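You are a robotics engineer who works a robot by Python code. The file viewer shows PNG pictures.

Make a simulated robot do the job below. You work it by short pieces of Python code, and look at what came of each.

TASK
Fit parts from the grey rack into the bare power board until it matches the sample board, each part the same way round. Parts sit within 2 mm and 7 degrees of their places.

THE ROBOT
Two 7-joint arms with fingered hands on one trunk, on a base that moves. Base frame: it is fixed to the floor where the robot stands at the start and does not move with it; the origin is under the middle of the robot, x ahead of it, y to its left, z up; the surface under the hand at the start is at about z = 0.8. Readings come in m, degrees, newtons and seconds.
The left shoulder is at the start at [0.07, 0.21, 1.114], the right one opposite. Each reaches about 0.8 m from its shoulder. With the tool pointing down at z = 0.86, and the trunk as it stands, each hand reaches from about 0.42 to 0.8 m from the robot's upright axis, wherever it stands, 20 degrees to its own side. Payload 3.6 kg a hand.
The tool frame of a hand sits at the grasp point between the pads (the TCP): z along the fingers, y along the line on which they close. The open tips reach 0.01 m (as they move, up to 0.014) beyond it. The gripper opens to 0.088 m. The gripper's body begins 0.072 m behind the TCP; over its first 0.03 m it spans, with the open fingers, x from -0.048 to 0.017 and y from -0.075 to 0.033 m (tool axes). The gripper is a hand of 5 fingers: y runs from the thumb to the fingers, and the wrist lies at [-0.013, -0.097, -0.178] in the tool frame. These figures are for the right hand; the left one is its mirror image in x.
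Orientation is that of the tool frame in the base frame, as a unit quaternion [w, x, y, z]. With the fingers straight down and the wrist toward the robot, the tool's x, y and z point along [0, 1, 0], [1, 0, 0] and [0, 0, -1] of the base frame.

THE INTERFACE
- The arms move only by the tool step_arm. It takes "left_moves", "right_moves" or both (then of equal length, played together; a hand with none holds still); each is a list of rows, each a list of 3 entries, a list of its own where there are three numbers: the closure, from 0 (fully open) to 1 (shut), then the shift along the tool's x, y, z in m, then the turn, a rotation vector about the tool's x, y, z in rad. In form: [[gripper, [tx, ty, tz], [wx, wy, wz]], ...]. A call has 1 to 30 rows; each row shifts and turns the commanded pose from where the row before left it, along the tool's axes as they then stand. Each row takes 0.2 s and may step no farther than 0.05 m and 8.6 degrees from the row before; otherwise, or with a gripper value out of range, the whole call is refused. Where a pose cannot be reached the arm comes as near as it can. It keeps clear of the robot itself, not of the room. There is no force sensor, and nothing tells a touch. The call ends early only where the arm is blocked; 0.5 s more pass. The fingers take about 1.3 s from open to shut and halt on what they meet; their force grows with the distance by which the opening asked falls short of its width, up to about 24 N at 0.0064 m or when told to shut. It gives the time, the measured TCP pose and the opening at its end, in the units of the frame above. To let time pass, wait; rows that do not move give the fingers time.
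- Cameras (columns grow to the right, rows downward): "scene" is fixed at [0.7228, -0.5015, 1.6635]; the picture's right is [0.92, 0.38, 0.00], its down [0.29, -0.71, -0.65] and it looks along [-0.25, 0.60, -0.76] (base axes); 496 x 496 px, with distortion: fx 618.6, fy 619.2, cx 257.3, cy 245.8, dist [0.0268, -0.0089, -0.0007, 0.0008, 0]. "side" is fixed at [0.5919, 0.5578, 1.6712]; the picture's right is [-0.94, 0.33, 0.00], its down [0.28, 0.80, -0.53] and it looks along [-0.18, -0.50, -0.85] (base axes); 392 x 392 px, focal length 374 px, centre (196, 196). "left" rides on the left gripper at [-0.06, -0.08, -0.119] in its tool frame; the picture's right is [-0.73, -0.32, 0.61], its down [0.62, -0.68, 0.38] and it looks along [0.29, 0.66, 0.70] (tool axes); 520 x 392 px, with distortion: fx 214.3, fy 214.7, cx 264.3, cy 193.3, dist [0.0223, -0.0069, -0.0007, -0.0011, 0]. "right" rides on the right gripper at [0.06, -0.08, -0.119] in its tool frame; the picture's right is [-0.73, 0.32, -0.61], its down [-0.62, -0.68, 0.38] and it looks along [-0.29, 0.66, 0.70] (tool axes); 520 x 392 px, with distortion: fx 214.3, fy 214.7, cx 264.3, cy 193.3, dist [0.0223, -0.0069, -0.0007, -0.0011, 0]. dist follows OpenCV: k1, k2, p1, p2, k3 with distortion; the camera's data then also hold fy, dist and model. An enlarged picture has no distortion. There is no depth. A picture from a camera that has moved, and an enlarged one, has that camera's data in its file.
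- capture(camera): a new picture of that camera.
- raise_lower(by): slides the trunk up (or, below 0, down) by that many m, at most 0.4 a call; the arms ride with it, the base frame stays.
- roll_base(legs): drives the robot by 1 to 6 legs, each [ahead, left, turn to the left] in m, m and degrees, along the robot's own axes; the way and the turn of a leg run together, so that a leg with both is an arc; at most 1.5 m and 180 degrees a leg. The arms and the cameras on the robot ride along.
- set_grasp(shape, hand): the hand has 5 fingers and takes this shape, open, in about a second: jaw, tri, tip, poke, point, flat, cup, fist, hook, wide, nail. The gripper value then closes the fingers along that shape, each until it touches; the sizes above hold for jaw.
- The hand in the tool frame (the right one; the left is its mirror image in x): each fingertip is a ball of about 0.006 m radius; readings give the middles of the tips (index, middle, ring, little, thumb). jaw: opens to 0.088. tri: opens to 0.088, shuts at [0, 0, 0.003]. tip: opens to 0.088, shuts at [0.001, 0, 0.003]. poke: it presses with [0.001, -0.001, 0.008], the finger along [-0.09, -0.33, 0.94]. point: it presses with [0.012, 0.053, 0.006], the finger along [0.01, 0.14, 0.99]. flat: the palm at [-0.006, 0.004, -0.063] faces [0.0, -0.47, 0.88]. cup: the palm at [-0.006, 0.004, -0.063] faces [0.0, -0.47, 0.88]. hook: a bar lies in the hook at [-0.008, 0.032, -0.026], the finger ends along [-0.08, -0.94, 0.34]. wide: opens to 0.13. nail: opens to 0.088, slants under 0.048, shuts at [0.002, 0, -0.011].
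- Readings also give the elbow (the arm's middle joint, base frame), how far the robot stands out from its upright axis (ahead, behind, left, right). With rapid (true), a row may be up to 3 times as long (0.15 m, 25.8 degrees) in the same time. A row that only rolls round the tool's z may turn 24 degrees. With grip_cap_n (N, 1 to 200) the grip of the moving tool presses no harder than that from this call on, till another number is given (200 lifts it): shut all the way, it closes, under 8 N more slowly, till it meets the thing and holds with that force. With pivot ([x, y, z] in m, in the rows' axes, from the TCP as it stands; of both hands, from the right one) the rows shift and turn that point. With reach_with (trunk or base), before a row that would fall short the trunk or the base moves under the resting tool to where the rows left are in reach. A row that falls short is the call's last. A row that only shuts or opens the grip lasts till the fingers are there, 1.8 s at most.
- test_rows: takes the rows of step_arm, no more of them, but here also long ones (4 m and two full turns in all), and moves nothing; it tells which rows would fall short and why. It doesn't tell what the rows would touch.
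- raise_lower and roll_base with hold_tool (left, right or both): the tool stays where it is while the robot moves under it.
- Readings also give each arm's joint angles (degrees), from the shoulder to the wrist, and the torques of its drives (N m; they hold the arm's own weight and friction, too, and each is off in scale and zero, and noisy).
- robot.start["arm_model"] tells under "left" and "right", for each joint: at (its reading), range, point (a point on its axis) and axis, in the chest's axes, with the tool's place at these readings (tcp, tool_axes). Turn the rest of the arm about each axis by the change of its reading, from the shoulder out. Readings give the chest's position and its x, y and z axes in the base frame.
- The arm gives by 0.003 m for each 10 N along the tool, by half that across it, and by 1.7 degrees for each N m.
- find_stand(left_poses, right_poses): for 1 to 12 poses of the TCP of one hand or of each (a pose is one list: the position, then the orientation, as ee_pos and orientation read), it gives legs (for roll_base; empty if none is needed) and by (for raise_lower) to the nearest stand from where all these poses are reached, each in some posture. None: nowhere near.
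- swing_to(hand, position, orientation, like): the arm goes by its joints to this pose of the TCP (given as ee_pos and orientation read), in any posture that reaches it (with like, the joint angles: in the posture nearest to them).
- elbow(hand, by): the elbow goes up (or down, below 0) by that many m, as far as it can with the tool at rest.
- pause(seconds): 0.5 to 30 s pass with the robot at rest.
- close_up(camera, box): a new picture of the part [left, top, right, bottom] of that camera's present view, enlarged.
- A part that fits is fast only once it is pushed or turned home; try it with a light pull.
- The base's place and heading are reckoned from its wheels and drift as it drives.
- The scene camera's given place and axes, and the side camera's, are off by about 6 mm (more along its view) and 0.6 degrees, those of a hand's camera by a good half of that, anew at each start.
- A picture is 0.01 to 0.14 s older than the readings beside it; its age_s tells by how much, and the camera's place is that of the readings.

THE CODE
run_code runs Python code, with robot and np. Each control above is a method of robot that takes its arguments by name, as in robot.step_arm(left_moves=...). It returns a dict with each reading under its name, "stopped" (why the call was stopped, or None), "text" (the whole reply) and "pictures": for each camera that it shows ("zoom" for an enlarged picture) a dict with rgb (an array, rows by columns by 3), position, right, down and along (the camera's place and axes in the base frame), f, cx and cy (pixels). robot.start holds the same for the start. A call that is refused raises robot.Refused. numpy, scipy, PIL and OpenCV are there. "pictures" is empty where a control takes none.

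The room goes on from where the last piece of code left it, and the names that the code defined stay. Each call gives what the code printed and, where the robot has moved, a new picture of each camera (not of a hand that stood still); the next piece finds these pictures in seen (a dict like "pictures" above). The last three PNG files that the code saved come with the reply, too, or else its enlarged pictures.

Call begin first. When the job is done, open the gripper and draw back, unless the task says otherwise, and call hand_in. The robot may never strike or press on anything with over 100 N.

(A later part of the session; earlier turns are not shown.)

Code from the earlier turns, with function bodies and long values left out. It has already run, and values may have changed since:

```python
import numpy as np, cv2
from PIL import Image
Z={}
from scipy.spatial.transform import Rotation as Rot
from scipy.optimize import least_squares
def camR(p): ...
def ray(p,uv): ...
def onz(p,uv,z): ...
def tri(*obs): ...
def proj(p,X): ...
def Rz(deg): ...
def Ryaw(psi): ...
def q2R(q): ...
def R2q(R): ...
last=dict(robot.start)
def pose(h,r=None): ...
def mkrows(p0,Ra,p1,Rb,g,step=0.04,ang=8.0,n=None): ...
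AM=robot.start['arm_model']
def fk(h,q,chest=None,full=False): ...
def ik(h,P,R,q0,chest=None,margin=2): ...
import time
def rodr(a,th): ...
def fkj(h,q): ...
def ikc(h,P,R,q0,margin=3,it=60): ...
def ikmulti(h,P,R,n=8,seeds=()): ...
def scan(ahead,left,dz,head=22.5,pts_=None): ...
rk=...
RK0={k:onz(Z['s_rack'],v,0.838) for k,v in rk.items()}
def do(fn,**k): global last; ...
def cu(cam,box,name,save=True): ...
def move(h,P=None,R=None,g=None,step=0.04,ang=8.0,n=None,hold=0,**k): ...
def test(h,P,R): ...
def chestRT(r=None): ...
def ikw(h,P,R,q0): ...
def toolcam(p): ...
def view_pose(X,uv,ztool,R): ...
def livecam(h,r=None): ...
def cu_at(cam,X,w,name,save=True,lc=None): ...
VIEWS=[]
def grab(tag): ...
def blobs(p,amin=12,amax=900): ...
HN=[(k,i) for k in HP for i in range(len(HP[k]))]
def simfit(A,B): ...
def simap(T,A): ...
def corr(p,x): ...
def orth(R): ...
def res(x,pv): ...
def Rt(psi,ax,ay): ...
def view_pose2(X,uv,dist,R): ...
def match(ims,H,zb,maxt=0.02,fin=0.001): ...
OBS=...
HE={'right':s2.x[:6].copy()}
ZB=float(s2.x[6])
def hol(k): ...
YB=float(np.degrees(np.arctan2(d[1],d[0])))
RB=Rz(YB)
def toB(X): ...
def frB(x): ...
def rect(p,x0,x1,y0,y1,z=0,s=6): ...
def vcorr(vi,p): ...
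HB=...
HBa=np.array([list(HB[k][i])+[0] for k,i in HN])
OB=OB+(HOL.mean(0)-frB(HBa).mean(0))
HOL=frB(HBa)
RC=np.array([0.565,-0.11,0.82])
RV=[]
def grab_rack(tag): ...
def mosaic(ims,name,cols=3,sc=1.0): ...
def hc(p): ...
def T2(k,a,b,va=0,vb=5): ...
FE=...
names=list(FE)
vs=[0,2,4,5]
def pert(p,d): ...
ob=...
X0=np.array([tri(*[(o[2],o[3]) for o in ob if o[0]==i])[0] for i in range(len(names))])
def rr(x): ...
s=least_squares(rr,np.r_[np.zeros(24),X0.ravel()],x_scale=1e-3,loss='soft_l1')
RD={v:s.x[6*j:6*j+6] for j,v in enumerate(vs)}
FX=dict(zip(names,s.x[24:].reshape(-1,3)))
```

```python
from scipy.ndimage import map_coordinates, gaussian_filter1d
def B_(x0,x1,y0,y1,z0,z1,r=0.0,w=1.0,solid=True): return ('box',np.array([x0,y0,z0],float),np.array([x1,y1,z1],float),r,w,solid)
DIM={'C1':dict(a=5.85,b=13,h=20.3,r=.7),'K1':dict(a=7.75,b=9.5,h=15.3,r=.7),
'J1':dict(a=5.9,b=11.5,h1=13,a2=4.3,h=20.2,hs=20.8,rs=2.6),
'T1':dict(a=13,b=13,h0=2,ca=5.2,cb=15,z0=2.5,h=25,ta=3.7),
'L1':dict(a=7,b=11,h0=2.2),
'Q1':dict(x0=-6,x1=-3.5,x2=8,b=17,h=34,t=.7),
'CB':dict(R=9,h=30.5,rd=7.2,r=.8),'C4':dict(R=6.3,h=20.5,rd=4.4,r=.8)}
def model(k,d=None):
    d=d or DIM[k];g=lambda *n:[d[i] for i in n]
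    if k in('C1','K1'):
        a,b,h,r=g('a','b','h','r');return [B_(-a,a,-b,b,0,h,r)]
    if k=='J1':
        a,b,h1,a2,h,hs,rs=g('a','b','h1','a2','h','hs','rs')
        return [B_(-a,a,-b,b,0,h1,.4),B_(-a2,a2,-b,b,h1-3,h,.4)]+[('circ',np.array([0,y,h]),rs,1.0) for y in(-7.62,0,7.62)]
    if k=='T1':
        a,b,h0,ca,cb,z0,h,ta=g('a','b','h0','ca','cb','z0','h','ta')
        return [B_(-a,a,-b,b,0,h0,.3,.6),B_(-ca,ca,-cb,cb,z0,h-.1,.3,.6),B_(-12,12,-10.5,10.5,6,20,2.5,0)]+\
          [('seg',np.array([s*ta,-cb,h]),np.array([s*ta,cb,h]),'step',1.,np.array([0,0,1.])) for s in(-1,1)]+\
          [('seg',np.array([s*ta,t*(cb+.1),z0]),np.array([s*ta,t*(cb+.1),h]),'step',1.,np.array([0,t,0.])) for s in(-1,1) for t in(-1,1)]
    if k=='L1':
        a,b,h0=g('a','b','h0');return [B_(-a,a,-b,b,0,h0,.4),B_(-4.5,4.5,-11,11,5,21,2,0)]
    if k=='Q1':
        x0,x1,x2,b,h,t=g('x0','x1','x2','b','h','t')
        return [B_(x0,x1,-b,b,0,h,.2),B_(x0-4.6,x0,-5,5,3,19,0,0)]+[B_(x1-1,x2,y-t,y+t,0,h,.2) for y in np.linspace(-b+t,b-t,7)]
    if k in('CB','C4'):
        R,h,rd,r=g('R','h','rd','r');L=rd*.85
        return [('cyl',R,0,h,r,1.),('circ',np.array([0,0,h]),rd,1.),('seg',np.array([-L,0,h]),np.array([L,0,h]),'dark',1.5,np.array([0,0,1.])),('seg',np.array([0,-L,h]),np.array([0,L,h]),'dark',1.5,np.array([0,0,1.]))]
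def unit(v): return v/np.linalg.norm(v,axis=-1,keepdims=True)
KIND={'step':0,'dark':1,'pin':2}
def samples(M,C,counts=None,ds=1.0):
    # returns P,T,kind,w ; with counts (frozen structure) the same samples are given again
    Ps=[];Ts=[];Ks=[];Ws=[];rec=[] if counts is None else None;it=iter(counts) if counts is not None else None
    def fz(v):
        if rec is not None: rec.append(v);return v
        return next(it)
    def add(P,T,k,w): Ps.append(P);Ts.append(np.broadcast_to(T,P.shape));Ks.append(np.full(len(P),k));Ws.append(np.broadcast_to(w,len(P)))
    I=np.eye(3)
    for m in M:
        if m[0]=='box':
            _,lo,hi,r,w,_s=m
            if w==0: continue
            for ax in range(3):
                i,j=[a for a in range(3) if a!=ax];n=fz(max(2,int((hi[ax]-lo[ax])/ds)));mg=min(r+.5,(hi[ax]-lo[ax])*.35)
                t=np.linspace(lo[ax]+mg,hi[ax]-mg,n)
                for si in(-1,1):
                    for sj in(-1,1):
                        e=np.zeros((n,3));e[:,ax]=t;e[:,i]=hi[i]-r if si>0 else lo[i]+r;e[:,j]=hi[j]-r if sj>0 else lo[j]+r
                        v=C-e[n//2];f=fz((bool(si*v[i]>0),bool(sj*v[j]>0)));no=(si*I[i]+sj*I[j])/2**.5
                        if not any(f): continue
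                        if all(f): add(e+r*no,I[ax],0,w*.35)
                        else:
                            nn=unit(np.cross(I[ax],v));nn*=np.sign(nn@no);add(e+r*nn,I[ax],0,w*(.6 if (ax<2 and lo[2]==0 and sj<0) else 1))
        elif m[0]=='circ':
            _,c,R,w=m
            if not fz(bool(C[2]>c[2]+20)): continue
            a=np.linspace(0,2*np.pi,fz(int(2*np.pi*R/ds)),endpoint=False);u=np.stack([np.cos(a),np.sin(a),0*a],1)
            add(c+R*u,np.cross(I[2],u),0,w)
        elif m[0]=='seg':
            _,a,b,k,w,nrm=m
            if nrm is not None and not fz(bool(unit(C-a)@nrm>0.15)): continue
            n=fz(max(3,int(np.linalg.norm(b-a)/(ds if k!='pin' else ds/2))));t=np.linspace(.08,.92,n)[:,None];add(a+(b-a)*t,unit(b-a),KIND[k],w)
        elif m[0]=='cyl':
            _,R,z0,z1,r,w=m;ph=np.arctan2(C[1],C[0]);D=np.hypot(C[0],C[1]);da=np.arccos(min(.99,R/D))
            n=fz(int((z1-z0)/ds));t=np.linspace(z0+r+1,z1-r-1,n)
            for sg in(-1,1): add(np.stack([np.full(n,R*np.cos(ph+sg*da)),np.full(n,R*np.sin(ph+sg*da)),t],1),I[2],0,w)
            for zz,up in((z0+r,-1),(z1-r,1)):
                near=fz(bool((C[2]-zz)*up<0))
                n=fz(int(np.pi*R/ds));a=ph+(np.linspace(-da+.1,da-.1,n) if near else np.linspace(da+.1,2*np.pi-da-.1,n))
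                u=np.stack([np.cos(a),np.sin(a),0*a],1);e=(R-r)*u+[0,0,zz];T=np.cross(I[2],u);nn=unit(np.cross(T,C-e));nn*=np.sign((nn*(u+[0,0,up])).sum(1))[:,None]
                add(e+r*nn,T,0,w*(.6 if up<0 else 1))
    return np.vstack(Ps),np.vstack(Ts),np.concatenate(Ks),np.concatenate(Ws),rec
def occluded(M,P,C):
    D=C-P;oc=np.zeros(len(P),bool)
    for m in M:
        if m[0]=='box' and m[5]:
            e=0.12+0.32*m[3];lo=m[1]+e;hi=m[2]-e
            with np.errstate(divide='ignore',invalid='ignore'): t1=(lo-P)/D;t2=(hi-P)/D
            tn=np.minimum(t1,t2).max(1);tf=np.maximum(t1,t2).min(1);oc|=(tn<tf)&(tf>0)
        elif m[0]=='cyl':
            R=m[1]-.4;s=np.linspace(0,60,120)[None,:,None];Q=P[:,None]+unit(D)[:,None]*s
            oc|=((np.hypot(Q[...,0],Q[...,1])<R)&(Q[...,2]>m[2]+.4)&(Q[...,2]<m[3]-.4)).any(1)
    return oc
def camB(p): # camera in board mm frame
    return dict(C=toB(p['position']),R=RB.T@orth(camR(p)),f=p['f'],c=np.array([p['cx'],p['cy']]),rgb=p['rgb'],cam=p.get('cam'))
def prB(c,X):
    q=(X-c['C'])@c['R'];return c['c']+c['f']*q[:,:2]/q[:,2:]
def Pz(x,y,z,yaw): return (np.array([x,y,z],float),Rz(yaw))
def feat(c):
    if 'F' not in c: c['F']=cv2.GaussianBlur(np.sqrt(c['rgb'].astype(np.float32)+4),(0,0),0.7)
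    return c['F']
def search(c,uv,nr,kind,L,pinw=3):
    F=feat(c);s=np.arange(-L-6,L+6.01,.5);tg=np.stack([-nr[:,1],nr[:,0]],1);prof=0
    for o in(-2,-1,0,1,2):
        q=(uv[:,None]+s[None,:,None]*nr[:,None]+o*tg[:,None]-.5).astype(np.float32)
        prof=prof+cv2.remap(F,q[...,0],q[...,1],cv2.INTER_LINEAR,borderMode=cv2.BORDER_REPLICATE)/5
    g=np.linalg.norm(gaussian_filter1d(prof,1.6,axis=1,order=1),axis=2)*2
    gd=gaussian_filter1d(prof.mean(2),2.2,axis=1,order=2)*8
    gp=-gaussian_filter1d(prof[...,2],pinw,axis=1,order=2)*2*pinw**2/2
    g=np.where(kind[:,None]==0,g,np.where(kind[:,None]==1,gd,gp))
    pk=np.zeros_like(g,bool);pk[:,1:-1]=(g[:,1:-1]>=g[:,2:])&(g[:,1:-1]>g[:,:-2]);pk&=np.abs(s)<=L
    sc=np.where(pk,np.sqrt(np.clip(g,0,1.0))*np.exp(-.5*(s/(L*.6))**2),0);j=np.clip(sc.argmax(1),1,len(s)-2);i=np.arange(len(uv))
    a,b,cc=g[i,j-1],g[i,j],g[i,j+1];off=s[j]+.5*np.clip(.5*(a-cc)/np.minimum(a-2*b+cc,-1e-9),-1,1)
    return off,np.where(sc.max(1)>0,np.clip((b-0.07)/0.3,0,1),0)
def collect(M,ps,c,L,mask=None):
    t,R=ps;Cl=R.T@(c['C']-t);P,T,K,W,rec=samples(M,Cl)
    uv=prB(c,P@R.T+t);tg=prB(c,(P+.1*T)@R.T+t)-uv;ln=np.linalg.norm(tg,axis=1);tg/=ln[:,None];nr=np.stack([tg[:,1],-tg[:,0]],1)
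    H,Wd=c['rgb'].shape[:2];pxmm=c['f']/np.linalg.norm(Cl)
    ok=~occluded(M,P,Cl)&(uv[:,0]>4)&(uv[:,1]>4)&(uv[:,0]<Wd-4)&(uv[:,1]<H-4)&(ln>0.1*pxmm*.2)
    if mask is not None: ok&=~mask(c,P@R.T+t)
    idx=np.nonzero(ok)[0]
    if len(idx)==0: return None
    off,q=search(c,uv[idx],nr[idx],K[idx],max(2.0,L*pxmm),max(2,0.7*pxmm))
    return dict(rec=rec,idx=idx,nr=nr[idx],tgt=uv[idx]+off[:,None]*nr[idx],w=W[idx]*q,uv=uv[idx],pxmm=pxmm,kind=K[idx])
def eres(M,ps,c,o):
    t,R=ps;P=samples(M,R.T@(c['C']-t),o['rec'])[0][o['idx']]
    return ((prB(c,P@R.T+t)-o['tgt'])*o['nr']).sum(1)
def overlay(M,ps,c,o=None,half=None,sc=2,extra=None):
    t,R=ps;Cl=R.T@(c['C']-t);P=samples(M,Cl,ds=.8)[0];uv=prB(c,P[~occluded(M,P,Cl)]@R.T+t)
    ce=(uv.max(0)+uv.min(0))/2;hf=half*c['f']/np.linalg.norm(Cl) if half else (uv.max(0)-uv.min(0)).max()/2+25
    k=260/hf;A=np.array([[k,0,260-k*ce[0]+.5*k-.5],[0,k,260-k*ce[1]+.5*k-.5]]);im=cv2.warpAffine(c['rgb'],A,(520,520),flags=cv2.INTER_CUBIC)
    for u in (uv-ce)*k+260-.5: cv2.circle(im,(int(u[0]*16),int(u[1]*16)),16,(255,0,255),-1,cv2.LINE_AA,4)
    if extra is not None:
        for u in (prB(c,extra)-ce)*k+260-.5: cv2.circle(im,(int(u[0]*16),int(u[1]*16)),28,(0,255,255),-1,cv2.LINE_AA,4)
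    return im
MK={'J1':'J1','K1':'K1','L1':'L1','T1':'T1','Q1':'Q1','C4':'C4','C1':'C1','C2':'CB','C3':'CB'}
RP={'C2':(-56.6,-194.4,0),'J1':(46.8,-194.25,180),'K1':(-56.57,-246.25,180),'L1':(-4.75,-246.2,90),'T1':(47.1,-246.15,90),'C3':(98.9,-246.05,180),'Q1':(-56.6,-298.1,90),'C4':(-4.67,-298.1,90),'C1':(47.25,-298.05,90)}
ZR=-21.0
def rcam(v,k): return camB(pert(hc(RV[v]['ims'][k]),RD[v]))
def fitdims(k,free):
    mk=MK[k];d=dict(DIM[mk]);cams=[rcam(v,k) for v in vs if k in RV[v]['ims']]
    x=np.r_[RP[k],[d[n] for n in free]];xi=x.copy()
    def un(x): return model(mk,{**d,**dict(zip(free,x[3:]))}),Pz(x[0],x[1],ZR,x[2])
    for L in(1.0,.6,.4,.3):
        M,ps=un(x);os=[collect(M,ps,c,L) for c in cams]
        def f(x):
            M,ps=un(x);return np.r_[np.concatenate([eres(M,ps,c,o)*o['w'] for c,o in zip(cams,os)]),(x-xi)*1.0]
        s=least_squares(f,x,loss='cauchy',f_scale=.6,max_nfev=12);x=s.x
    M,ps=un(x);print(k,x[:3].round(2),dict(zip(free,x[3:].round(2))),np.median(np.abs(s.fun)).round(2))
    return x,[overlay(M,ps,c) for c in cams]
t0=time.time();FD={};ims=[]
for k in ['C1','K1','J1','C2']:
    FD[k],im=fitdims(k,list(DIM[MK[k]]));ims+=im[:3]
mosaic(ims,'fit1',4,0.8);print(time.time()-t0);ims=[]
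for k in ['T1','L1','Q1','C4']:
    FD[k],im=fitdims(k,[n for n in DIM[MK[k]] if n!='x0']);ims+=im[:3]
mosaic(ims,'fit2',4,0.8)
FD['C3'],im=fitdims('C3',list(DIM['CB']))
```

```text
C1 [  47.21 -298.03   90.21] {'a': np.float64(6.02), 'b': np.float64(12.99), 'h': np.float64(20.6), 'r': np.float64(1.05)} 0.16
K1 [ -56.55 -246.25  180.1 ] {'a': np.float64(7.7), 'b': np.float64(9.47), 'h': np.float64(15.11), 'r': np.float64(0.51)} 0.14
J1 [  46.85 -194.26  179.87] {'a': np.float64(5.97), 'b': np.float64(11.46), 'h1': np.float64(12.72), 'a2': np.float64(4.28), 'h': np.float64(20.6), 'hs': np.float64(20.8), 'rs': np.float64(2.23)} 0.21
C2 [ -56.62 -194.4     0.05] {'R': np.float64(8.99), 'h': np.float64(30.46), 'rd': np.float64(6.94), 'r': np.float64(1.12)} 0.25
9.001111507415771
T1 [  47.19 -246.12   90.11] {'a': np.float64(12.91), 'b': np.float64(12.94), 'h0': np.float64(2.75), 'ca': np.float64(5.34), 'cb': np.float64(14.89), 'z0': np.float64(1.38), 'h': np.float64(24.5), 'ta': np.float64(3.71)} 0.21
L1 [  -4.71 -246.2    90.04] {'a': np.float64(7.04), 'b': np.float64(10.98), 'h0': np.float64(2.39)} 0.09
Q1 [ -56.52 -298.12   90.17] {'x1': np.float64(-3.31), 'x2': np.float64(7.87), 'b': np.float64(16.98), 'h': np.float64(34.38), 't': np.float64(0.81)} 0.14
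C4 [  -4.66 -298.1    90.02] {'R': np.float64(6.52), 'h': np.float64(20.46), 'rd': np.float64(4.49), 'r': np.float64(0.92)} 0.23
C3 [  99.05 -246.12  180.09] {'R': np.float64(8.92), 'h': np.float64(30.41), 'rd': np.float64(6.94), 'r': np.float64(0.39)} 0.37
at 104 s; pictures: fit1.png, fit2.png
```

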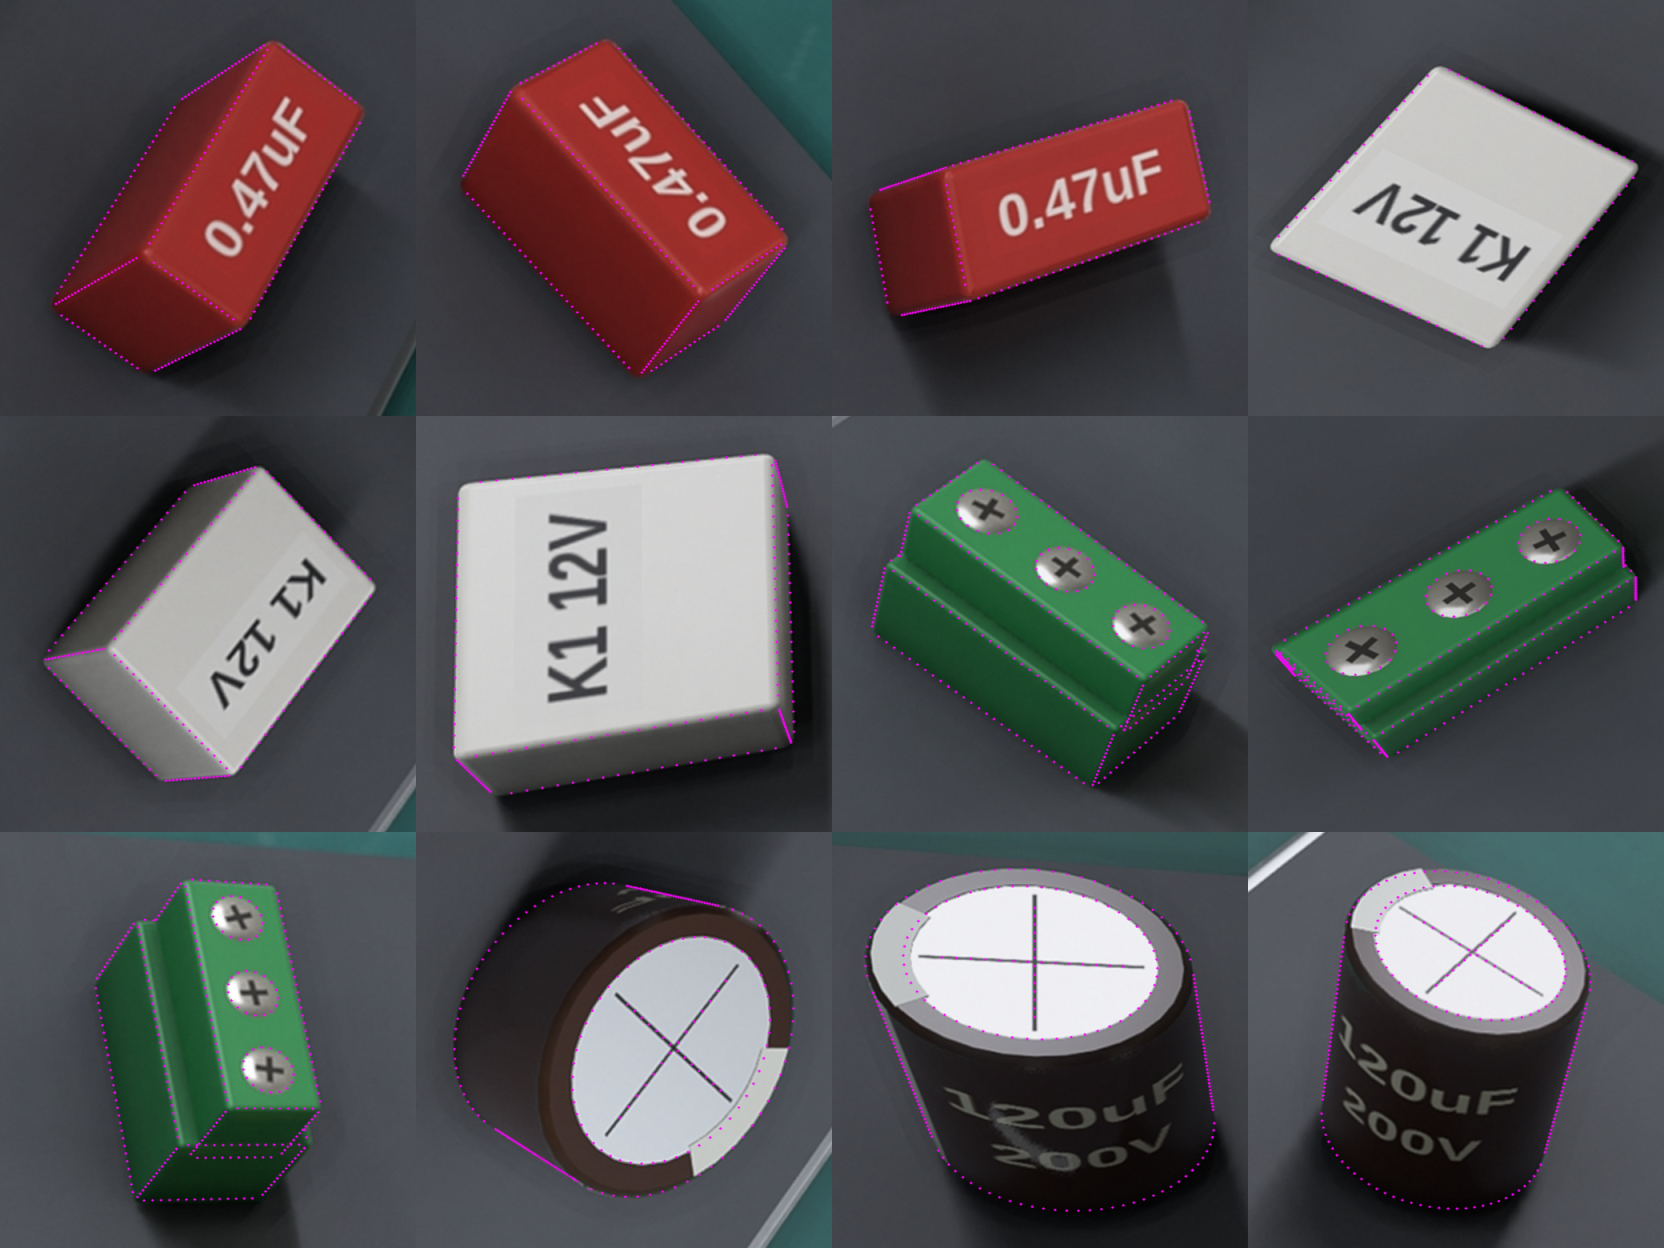

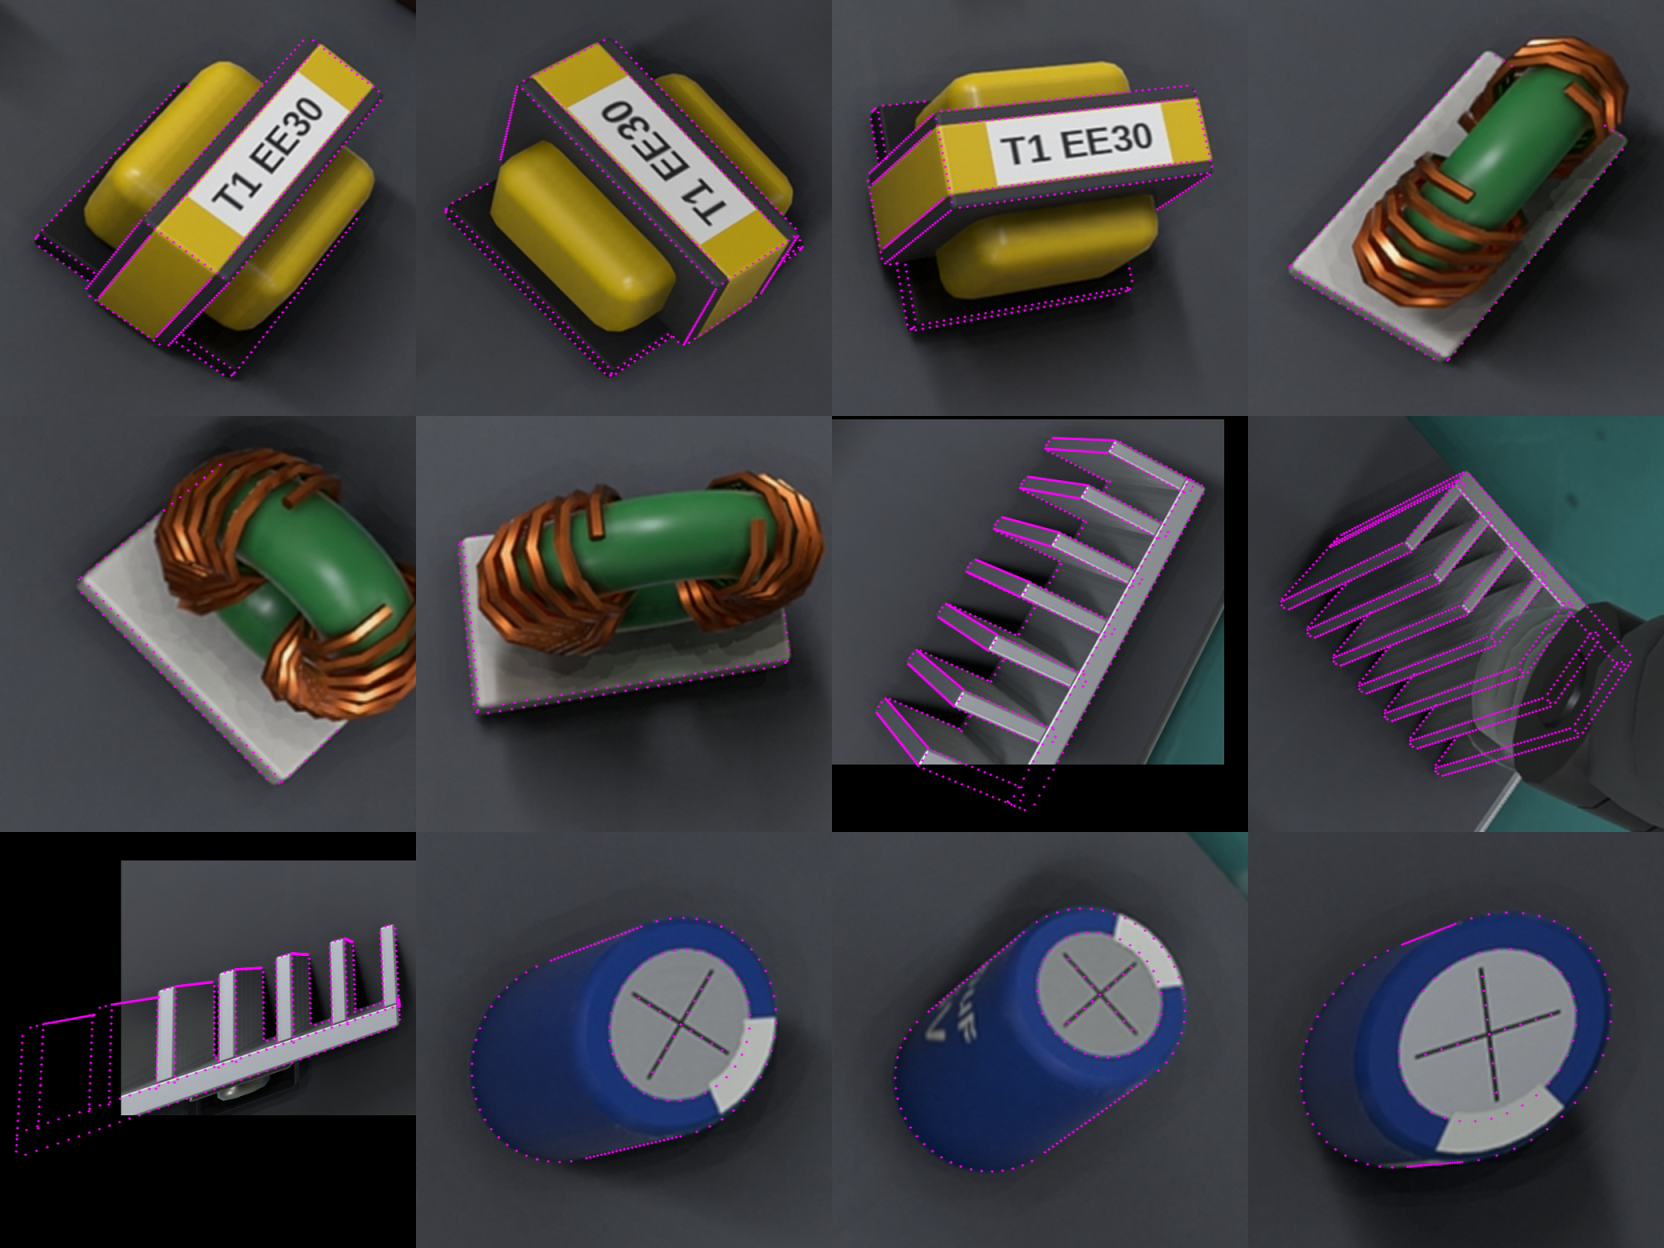

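```python
for k in FD:
    if k=='C3': continue
    names_=[n for n in DIM[MK[k]] if n!='x0']
    DIM[MK[k]].update({n:float(v) for n,v in zip(names_,FD[k][0+3:])})
RP={k:tuple(FD[k][:3]) for k in FD}
DZ=0.3;ZR=-21+DZ
for mk in DIM:
    for n in('h','h1','h0','z0'):
        if n in DIM[mk]: DIM[mk][n]-=DZ
DIM['CB']['r']=1.0;DIM['T1']['z0']=2.0
def pnp(ms,base,sp,sr,extra=()):
    def f(x):
        r=[(proj(pert(base(p),x),HOL[j])[0]-u)/0.2 for p,j,u in ms]+[(proj(pert(base(p),x),X)[0]-u)/1.5 for p,X,u in extra]
        return np.r_[np.ravel(r),x[:3]/sp,x[3:]/sr]
    s=least_squares(f,np.zeros(6),x_scale=1e-3,loss='soft_l1');return s.x,np.sqrt(np.mean(s.fun[:2*len(ms)]**2))*.2,s.fun[2*len(ms):-6]*1.5
FIX={}
for cam,w in(('scene',83),('side',65)):
    lc=livecam(cam);ims=[cu_at(cam,frB([x,y,0])+[-0.005,0,0.003],w,f'f_{cam}{i}',False,lc) for i,(x,y) in enumerate([(0,40),(0,-40),(0,0)])]
    Z['f_'+cam]=ims
_b=blobs
def blobs(p,amin=5,amax=900):
    g=p['rgb'][:,:,0].astype(np.float32)
    bg=cv2.medianBlur(p['rgb'][:,:,0].copy(),51).astype(np.float32)
    m=((g<0.45*bg)&(bg>70)).astype(np.uint8)
    m=cv2.morphologyEx(m,cv2.MORPH_OPEN,np.ones((2,2) if p['f']>1500 else (3,3),np.uint8),anchor=(0,0) if p['f']>1500 else (-1,-1))
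    n,lab,st,cen=cv2.connectedComponentsWithStats(m);out=[]
    for i in range(1,n):
        x,y,w,h,a=st[i]
        if a<amin or a>amax or x<4 or y<4 or x+w>g.shape[1]-4 or y+h>g.shape[0]-4 or a<0.4*w*h: continue
        mk=(lab==i).astype(np.uint8);d1=cv2.dilate(mk,np.ones((3,3),np.uint8),iterations=2);d2=cv2.dilate(d1,np.ones((3,3),np.uint8))
        b=np.median(g[(d2>0)&(d1==0)]);wgt=np.clip((0.85*b-g)/(0.35*b),0,1)*d1
        ys,xs=np.nonzero(wgt);ww=wgt[ys,xs]
        if len(ww): out.append((xs@ww/ww.sum()+.5,ys@ww/ww.sum()+.5,ww.sum()))
    return np.array(out).reshape(-1,3)
for n in ['s_rack1','s_rack2','d_k3','d_rack']: Z[n]['cam']='scene' if n[0]=='s' else 'side'
ex={'scene':[(Z['s_rack1'],FX['C2'],(156.5,41)),(Z['s_rack1'],FX['C4'],(333,397.5)),(Z['s_rack2'],FX['C3'],(367.5,203.5)),(Z['s_rack2'],FX['Jb'],(174.5,57.5))],
'side':[(Z['d_k3'],FX['C2'],(341,63)),(Z['d_k3'],FX['Jb'],(162.5,201.5)),(Z['d_k3'],FX['C4'],(118.5,6.5)),(Z['d_rack'],FX['C3'],(96,223))]}
for cam in('scene','side'):
    ms=match(Z['f_'+cam],HOL,ZB,0.02,0.0012);x,e,ee=pnp(ms,lambda p:p,0.008,0.01,ex[cam]);FIX[cam]=x;print(cam,len(ms),x*1000,e,ee.round(1))
acc=[]
for vi,V in enumerate(VIEWS):
    ms=[(o[1],o[2],o[3]) for o in OBS if o[0]==vi];x,e,_=pnp(ms,hc,0.001,0.003);V['d']=x
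    for p in V['ims']:
        im=rect(pert(hc(p),x),-70,70,-100,100,0,6).astype(np.float32);im[im.sum(2)==0]=np.nan;acc.append(im[...,0].astype(np.float16))
BI=np.nan_to_num(np.nanmedian(np.array(acc,np.float32),0));del acc
def ridge(ax,pos,a,b):
    s=np.arange(pos-1,pos+1,.02);t=np.arange(a,b,.2);S,T=np.meshgrid(s,t);X,Y=(S,T) if ax==0 else (T,S)
    pr=map_coordinates(BI,[(100-Y)*6-.5,(X+70)*6-.5],order=3).mean(0);w=np.clip(np.median(pr)-pr-.3*(np.median(pr)-pr.min()),0,None);return float(s@w/w.sum())
CEN={'J1':(-36,68),'C1':(0,68),'L1':(37,68),'C3':(-20,28),'C2':(30,28),'T1':(-14,-18),'Q1':(36,-18),'K1':(-28,-60),'C4':(24,-62)}
OUT={}
for k,(a,b) in {'J1':(6.6,11.9),'C1':(6.5,13.4),'L1':(7.5,11.4),'T1':(13.5,15.4),'Q1':(11,17.4),'K1':(8.1,9.9)}.items():
    x,y=CEN[k];OUT[k]=(ridge(0,x-a,y-b+1,y+b-1),ridge(0,x+a,y-b+1,y+b-1),ridge(1,y-b,x-a+1,x+a-1),ridge(1,y+b,x-a+1,x+a-1));print(k,np.array(OUT[k])-[x,x,y,y])
for k,R in(('C3',9.4),('C2',9.4),('C4',6.9)):
    x,y=CEN[k];s=np.arange(R-1,R+1,.02);a0={'C3':90,'C2':-90,'C4':0}[k];a=np.radians(np.arange(a0-100,a0+100,2))[:,None]
    pr=map_coordinates(BI,[(100-y-s*np.sin(a))*6-.5,(x+s*np.cos(a)+70)*6-.5],order=3).mean(0);OUT[k]=float(s[pr.argmin()]);print(k,OUT[k])
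print('hole',map_coordinates(BI,[np.full(25,(100+18)*6-.5),(np.arange(-25.2,-22.75,.1)+70)*6-.5],order=3).round())
for yy in(85,-85): print(yy,map_coordinates(BI,[(100-np.arange(yy-1,yy+1.05,.1))*6-.5,np.full(21,(-25+70)*6-.5)],order=1).round())
mosaic([Z['f_scene'][0]['rgb'],Z['f_side'][0]['rgb']],'fx',2)
```

```text
scene 72 [ 7.1469  4.0014 -1.3726 -3.7056  0.9719 -1.289 ] 0.058477229694845305 [-3.3  0.9 -3.   0.  -3.4 -0.3 -3.3 -0. ]
side 50 [-1.9036  1.0123 -4.5649 -1.1144 -1.1044 -0.2837] 0.08015066093319488 [-0.2 -0.5  0.9 -2.6  1.5 -0.7  1.3 -0.7]
J1 [ -6.5667   6.5719 -11.9417  11.825 ]
C1 [ -6.4242   6.3248 -13.4415  13.3252]
L1 [ -7.4171   7.3382 -11.4417  11.3142]
T1 [-13.4282  13.3251 -15.4452  15.3202]
Q1 [-10.9273  10.8228 -17.437   17.314 ]
K1 [-8.0519  8.0694 -9.9529  9.7987]
C3 9.31999999999998
C2 9.419999999999979
C4 6.83999999999998
hole [162. 165. 162. 142. 103.  62.  32.  19.  15.  13.  13.  13.  14.  15.  17.  17.  21.  32.  49.  70. 101. 137. 159. 165. 162.]
85 [174. 175. 175. 175. 175. 176. 176. 175. 175. 175. 175. 175. 175. 175. 175. 175. 175. 173. 173. 174. 174.]
-85 [42. 42. 42. 42. 42. 42. 41. 41. 40. 40. 40. 40. 40. 39. 39. 39. 38. 38. 37. 37. 37.]
at 104 s; pictures: fx.png
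```

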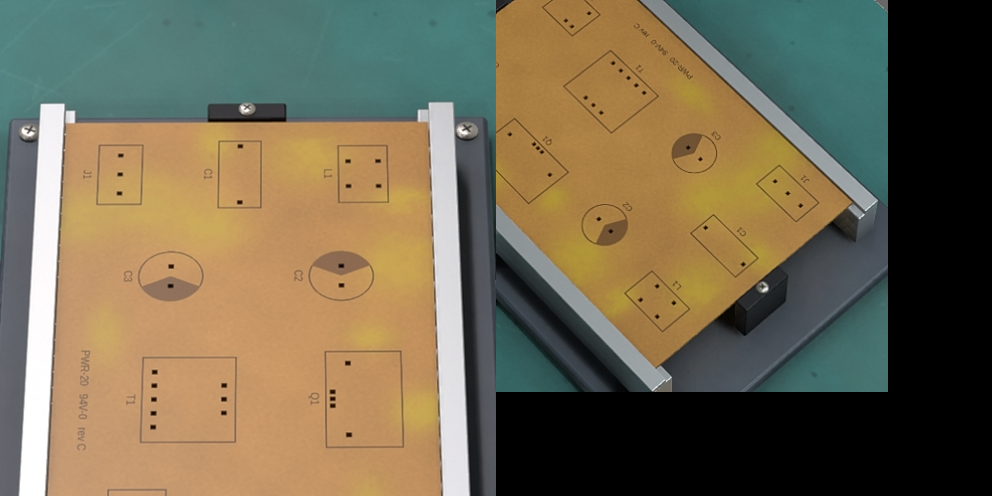

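```python
lcL=livecam('left');TCL=(np.array([-0.06,-0.08,-0.119]),toolcam(lcL)[1])
fist=np.array([[x,y,z] for x in(-.023,.048) for y in(-.044,.035) for z in(-.109,-.01)])
qL=np.array(last['left_joint angles'])
def evalL(Cb,psi,ax,ay):
    R=Ryaw(YB+psi)@Rot.from_rotvec(np.radians([ax,ay,0])).as_matrix();C=frB(Cb);P=C-R@TCL[0];Rc=R@TCL[1]
    uv=[]
    for X in[(-45,80,0),(45,80,0),(-35,-70,0),(35,-70,0),(0,70,45)]:
        q=Rc.T@(frB(X)-C)
        if q[2]<=0: return None
        uv.append((264+214*q[0]/q[2],193+214*q[1]/q[2]))
    uv=np.array(uv)
    if uv[:,0].max()>500 or uv[:,1].min()<20 or uv[:,1].max()>375 or uv[:,0].min()<20: return None
    if not np.all((uv[:,0]>300)|(uv[:,1]<130)): return None
    F=toB(P+fist@R.T);Wr=toB(P+R@np.array([.013,-.097,-.178]))
    if F[:,2].min()<0 or Wr[2]<70: return None
    cl=np.hypot(np.clip(np.abs(F[:,0])-70,0,None),np.clip(F[:,1]-100,0,None)).min()
    if cl<45: return None
    q,e,pts=ikw('left',P,R,qL)
    if e>1e-3: return None
    rg=np.array(AM['left']['range']);mg=np.minimum(q-rg[:,0],rg[:,1]-q).min()
    return dict(P=P,R=R,q=q.round(),mg=mg,cl=cl,Fz=F[:,2].min(),Wr=Wr.round(),uv=uv.mean(0).round(),el=pts[3])
out=[]
for Cb in[(10,210,55),(10,230,65)]:
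  for psi in range(-120,31,15):
    for ax in range(-60,61,15):
        for ay in range(-60,61,15):
            e=evalL(Cb,psi,ax,ay)
            if e: out.append((Cb,psi,ax,ay,e))
out.sort(key=lambda o:-min(o[4]['mg'],20)-min(o[4]['cl'],90)/5)
for o in out[:14]: print(o[:4],{k:(np.round(v,2) if k!='R' else 0) for k,v in o[4].items() if k!='R'})
```

```text
at 104 s; pictures: none, as the robot has not moved
```

```python
from collections import Counter
cnt=Counter()
def evalL(Cb,psi,ax,ay):
    R=Ryaw(YB+psi)@Rot.from_rotvec(np.radians([ax,ay,0])).as_matrix();C=frB(Cb);P=C-R@TCL[0];Rc=R@TCL[1]
    uv=[]
    for X in[(-45,80,0),(45,80,0),(-35,-70,0),(35,-70,0),(0,70,30)]:
        q=Rc.T@(frB(X)-C)
        if q[2]<=0: cnt['beh']+=1;return None
        uv.append((264+214*q[0]/q[2],193+214*q[1]/q[2]))
    uv=np.array(uv)
    if uv[:,0].max()>505 or uv[:,1].min()<15 or uv[:,1].max()>380 or uv[:,0].min()<20: cnt['fov']+=1;return None
    if not np.all((uv[:,0]>270)|(uv[:,1]<140)): cnt['hand']+=1;return None
    F=toB(P+fist@R.T);Wr=toB(P+R@np.array([.013,-.097,-.178]))
    if F[:,2].min()<-8 or Wr[2]<50: cnt['low']+=1;return None
    cl=np.hypot(np.clip(np.abs(F[:,0])-70,0,None),np.clip(F[:,1]-100,0,None)).min()
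    if cl<30: cnt['cl']+=1;return None
    for s_ in (qL,[100,50,-100,110,-100,60,-100]):
        q,e,pts=ikw('left',P,R,s_)
        if e<1e-3: break
    if e>1e-3: cnt['ik']+=1;return None
    rg=np.array(AM['left']['range']);mg=np.minimum(q-rg[:,0],rg[:,1]-q).min()
    return dict(P=P,R=R,q=q.round(),mg=mg,cl=cl,Fz=F[:,2].min(),Wr=Wr.round(),uv=uv.mean(0).round(),el=pts[3])
out=[]
for Cb in[(10,230,65),(-30,240,75),(10,260,85),(-60,220,70)]:
  for psi in range(-120,31,15):
    for ax in range(-60,61,15):
        for ay in range(-60,61,15):
            e=evalL(Cb,psi,ax,ay)
            if e: out.append((Cb,psi,ax,ay,e))
print(cnt)
out.sort(key=lambda o:-min(o[4]['mg'],20)-min(o[4]['cl'],90)/5)
for o in out[:20]: print(o[:4],{k:np.round(v,2).tolist() for k,v in o[4].items() if k!='R'})
```

```text
Counter({'fov': 1585, 'beh': 1338, 'hand': 335, 'low': 181, 'cl': 125})
at 104 s; pictures: none, as the robot has not moved
```

```python
out=[];cnt=Counter()
for Cb in[(10,270,70),(10,290,85),(40,250,70),(-40,280,80),(80,230,70)]:
  for psi in range(-120,31,10):
    for ax in range(-70,71,10):
        for ay in range(-70,71,10):
            e=evalL(Cb,psi,ax,ay)
            if e: out.append((Cb,psi,ax,ay,e))
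print(cnt)
out.sort(key=lambda o:-min(o[4]['mg'],20)-min(o[4]['cl'],90)/5)
for Cb in set(o[0] for o in out):
  for o in [o for o in out if o[0]==Cb][:5]: print(o[:4],{k:np.round(v,2).tolist() for k,v in o[4].items() if k!='R'})
```

```text
Counter({'beh': 7919, 'fov': 7262, 'hand': 1165, 'low': 1121, 'cl': 366})
((10, 290, 85), -70, -20, 0) {'P': [0.48, 0.34, 0.83], 'q': [67.0, 54.0, -89.0, 90.0, 126.0, -27.0, -61.0], 'mg': 38.1, 'cl': 70.46, 'Fz': -5.11, 'Wr': [66.0, 349.0, 135.0], 'uv': [371.0, 51.0], 'el': [0.25, 0.44, -0.08]}
((10, 290, 85), -70, -30, 0) {'P': [0.49, 0.33, 0.86], 'q': [54.0, 54.0, -72.0, 90.0, 132.0, -28.0, -71.0], 'mg': 32.08, 'cl': 64.05, 'Fz': 8.6, 'Wr': [63.0, 357.0, 128.0], 'uv': [400.0, 86.0], 'el': [0.24, 0.44, -0.11]}
((10, 290, 85), -100, 0, 20) {'P': [0.47, 0.33, 0.83], 'q': [82.0, 49.0, -104.0, 95.0, 107.0, -33.0, -68.0], 'mg': 42.55, 'cl': 63.01, 'Fz': -4.77, 'Wr': [61.0, 298.0, 165.0], 'uv': [232.0, 63.0], 'el': [0.28, 0.43, -0.04]}
((10, 290, 85), -80, -20, 10) {'P': [0.48, 0.33, 0.85], 'q': [68.0, 54.0, -89.0, 92.0, 125.0, -27.0, -71.0], 'mg': 38.62, 'cl': 59.21, 'Fz': 2.74, 'Wr': [65.0, 338.0, 146.0], 'uv': [340.0, 61.0], 'el': [0.26, 0.44, -0.08]}
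((10, 290, 85), -70, -30, -10) {'P': [0.47, 0.32, 0.85], 'q': [54.0, 52.0, -73.0, 86.0, 139.0, -35.0, -71.0], 'mg': 25.06, 'cl': 54.11, 'Fz': -7.82, 'Wr': [72.0, 356.0, 115.0], 'uv': [382.0, 117.0], 'el': [0.24, 0.43, -0.12]}
((10, 270, 70), -70, -30, 0) {'P': [0.49, 0.31, 0.84], 'q': [51.0, 50.0, -69.0, 89.0, 126.0, -28.0, -68.0], 'mg': 37.57, 'cl': 46.77, 'Fz': -6.4, 'Wr': [63.0, 337.0, 113.0], 'uv': [397.0, 77.0], 'el': [0.24, 0.43, -0.13]}
((10, 270, 70), -80, -40, 20) {'P': [0.5, 0.31, 0.89], 'q': [89.0, 50.0, -124.0, 94.0, 50.0, 28.0, 12.0], 'mg': 23.13, 'cl': 36.37, 'Fz': 26.85, 'Wr': [51.0, 337.0, 124.0], 'uv': [415.0, 86.0], 'el': [0.28, 0.43, -0.02]}
((10, 270, 70), -70, -40, -10) {'P': [0.49, 0.3, 0.86], 'q': [40.0, 45.0, -53.0, 84.0, 135.0, -38.0, -75.0], 'mg': 29.41, 'cl': 34.16, 'Fz': -6.22, 'Wr': [70.0, 341.0, 92.0], 'uv': [408.0, 141.0], 'el': [0.23, 0.41, -0.17]}
((10, 270, 70), -80, -30, 10) {'P': [0.49, 0.3, 0.85], 'q': [52.0, 50.0, -70.0, 90.0, 127.0, -30.0, -79.0], 'mg': 36.91, 'cl': 32.41, 'Fz': 1.23, 'Wr': [64.0, 328.0, 124.0], 'uv': [366.0, 85.0], 'el': [0.25, 0.43, -0.13]}
((-40, 280, 80), -60, -30, 0) {'P': [0.45, 0.33, 0.85], 'q': [81.0, 60.0, -114.0, 105.0, 51.0, 6.0, 24.0], 'mg': 33.4, 'cl': 65.05, 'Fz': 3.6, 'Wr': [1.0, 355.0, 123.0], 'uv': [392.0, 88.0], 'el': [0.24, 0.46, -0.04]}
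((-40, 280, 80), -60, -40, 0) {'P': [0.46, 0.32, 0.87], 'q': [63.0, 63.0, -93.0, 105.0, 36.0, 11.0, 32.0], 'mg': 39.0, 'cl': 61.54, 'Fz': 19.64, 'Wr': [-2.0, 361.0, 114.0], 'uv': [423.0, 120.0], 'el': [0.21, 0.47, -0.08]}
((-40, 280, 80), -70, -30, 20) {'P': [0.46, 0.33, 0.88], 'q': [70.0, 63.0, -97.0, 110.0, 23.0, -1.0, 29.0], 'mg': 33.76, 'cl': 59.78, 'Fz': 21.59, 'Wr': [-9.0, 344.0, 143.0], 'uv': [377.0, 68.0], 'el': [0.22, 0.47, -0.06]}
((-40, 280, 80), -70, -40, 20) {'P': [0.46, 0.32, 0.9], 'q': [53.0, 64.0, -78.0, 110.0, 12.0, 6.0, 36.0], 'mg': 34.49, 'cl': 55.62, 'Fz': 36.85, 'Wr': [-11.0, 353.0, 134.0], 'uv': [414.0, 97.0], 'el': [0.2, 0.47, -0.09]}
((-40, 280, 80), -50, -50, -40) {'P': [0.45, 0.29, 0.88], 'q': [74.0, 54.0, -117.0, 95.0, 59.0, 44.0, 46.0], 'mg': 29.74, 'cl': 55.2, 'Fz': -3.11, 'Wr': [5.0, 360.0, 53.0], 'uv': [407.0, 255.0], 'el': [0.26, 0.44, -0.07]}
((80, 230, 70), -100, -30, 10) {'P': [0.54, 0.25, 0.85], 'q': [61.0, 29.0, -72.0, 60.0, 136.0, -56.0, -97.0], 'mg': 24.76, 'cl': 32.22, 'Fz': 1.23, 'Wr': [150.0, 266.0, 124.0], 'uv': [372.0, 91.0], 'el': [0.32, 0.34, -0.13]}
((40, 250, 70), -80, -30, 0) {'P': [0.52, 0.29, 0.84], 'q': [56.0, 41.0, -71.0, 77.0, 133.0, -39.0, -78.0], 'mg': 31.23, 'cl': 33.52, 'Fz': -6.4, 'Wr': [104.0, 306.0, 113.0], 'uv': [391.0, 88.0], 'el': [0.28, 0.39, -0.13]}
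at 104 s; pictures: none, as the robot has not moved
```

```python
e=evalL((10,278,72),-75,-38,10);print({k:np.round(v,3).tolist() for k,v in e.items() if k!='R'})
LP,LR=e['P'],e['R']
do('set_grasp',shape='fist',hand='left')
print(test('left',LP+[0,0,0.1],LR))
print(move('left',LP+[0,0,0.1],LR))
print(test('left',LP,LR))
print(move('left',LP+[0,0,0.03],LR));print(last['left_joint angles'],last['left_elbow'])
```

```text
{'P': [0.498, 0.316, 0.872], 'q': [97.0, 45.0, -138.0, 91.0, 58.0, 33.0, 18.0], 'mg': 9.483, 'cl': 48.028, 'Fz': 15.655, 'Wr': [57.0, 346.0, 119.0], 'uv': [413.0, 90.0], 'el': [0.3, 0.413, 0.006]}
every row is in reach
(array([-2.3733, -3.7301,  1.3023]), array([-0.1714,  0.2835, -0.1076]))
every row is in reach
(array([ 0.6267,  0.1699, -0.4977]), array([-0.043 , -0.1784, -0.0466]))
[50.8, 53.8, -65.1, 94.8, 137.0, -25.7, -84.0] [0.0968, 0.538, 1.0243]
at 110 s; pictures: scene, left, side
```

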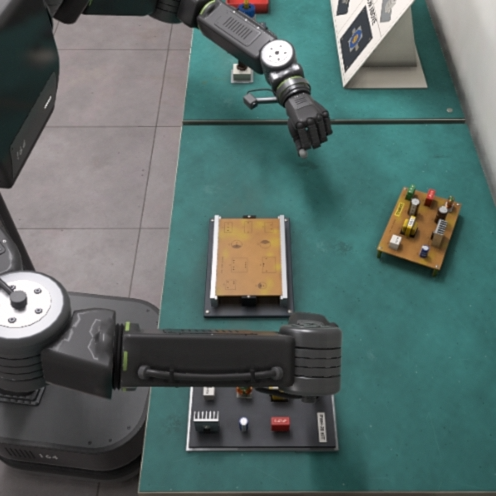

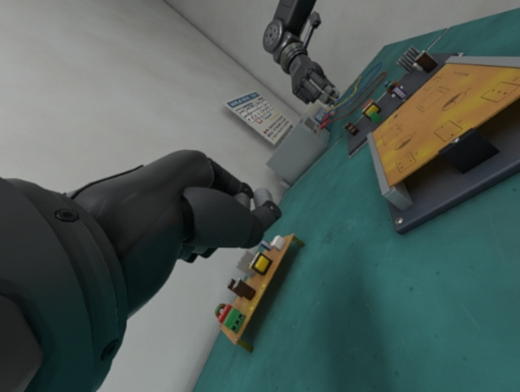

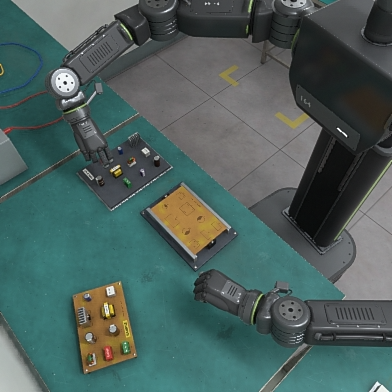

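```python
print(move('left',LP,LR,hold=2));print(last['left_joint angles'],last['left_elbow'])
lc=livecam('left')
for n,X in(('a',(0,68,0)),('b',(0,-40,0))): cu_at('left',frB(X),87,'lv'+n,True,lc)
cu_at('left',frB((0,30,0)),170,'lvc',True,lc)
```

```text
(array([-0.0733, -0.8301, -1.6977]), array([ 0.2609,  0.0495, -0.0496]))
[45.9, 51.7, -62.6, 91.9, 137.3, -26.6, -88.6] [0.0947, 0.5313, 1.0063]
at 111 s; pictures: scene, left, side, lva.png, lvb.png, lvc.png
```

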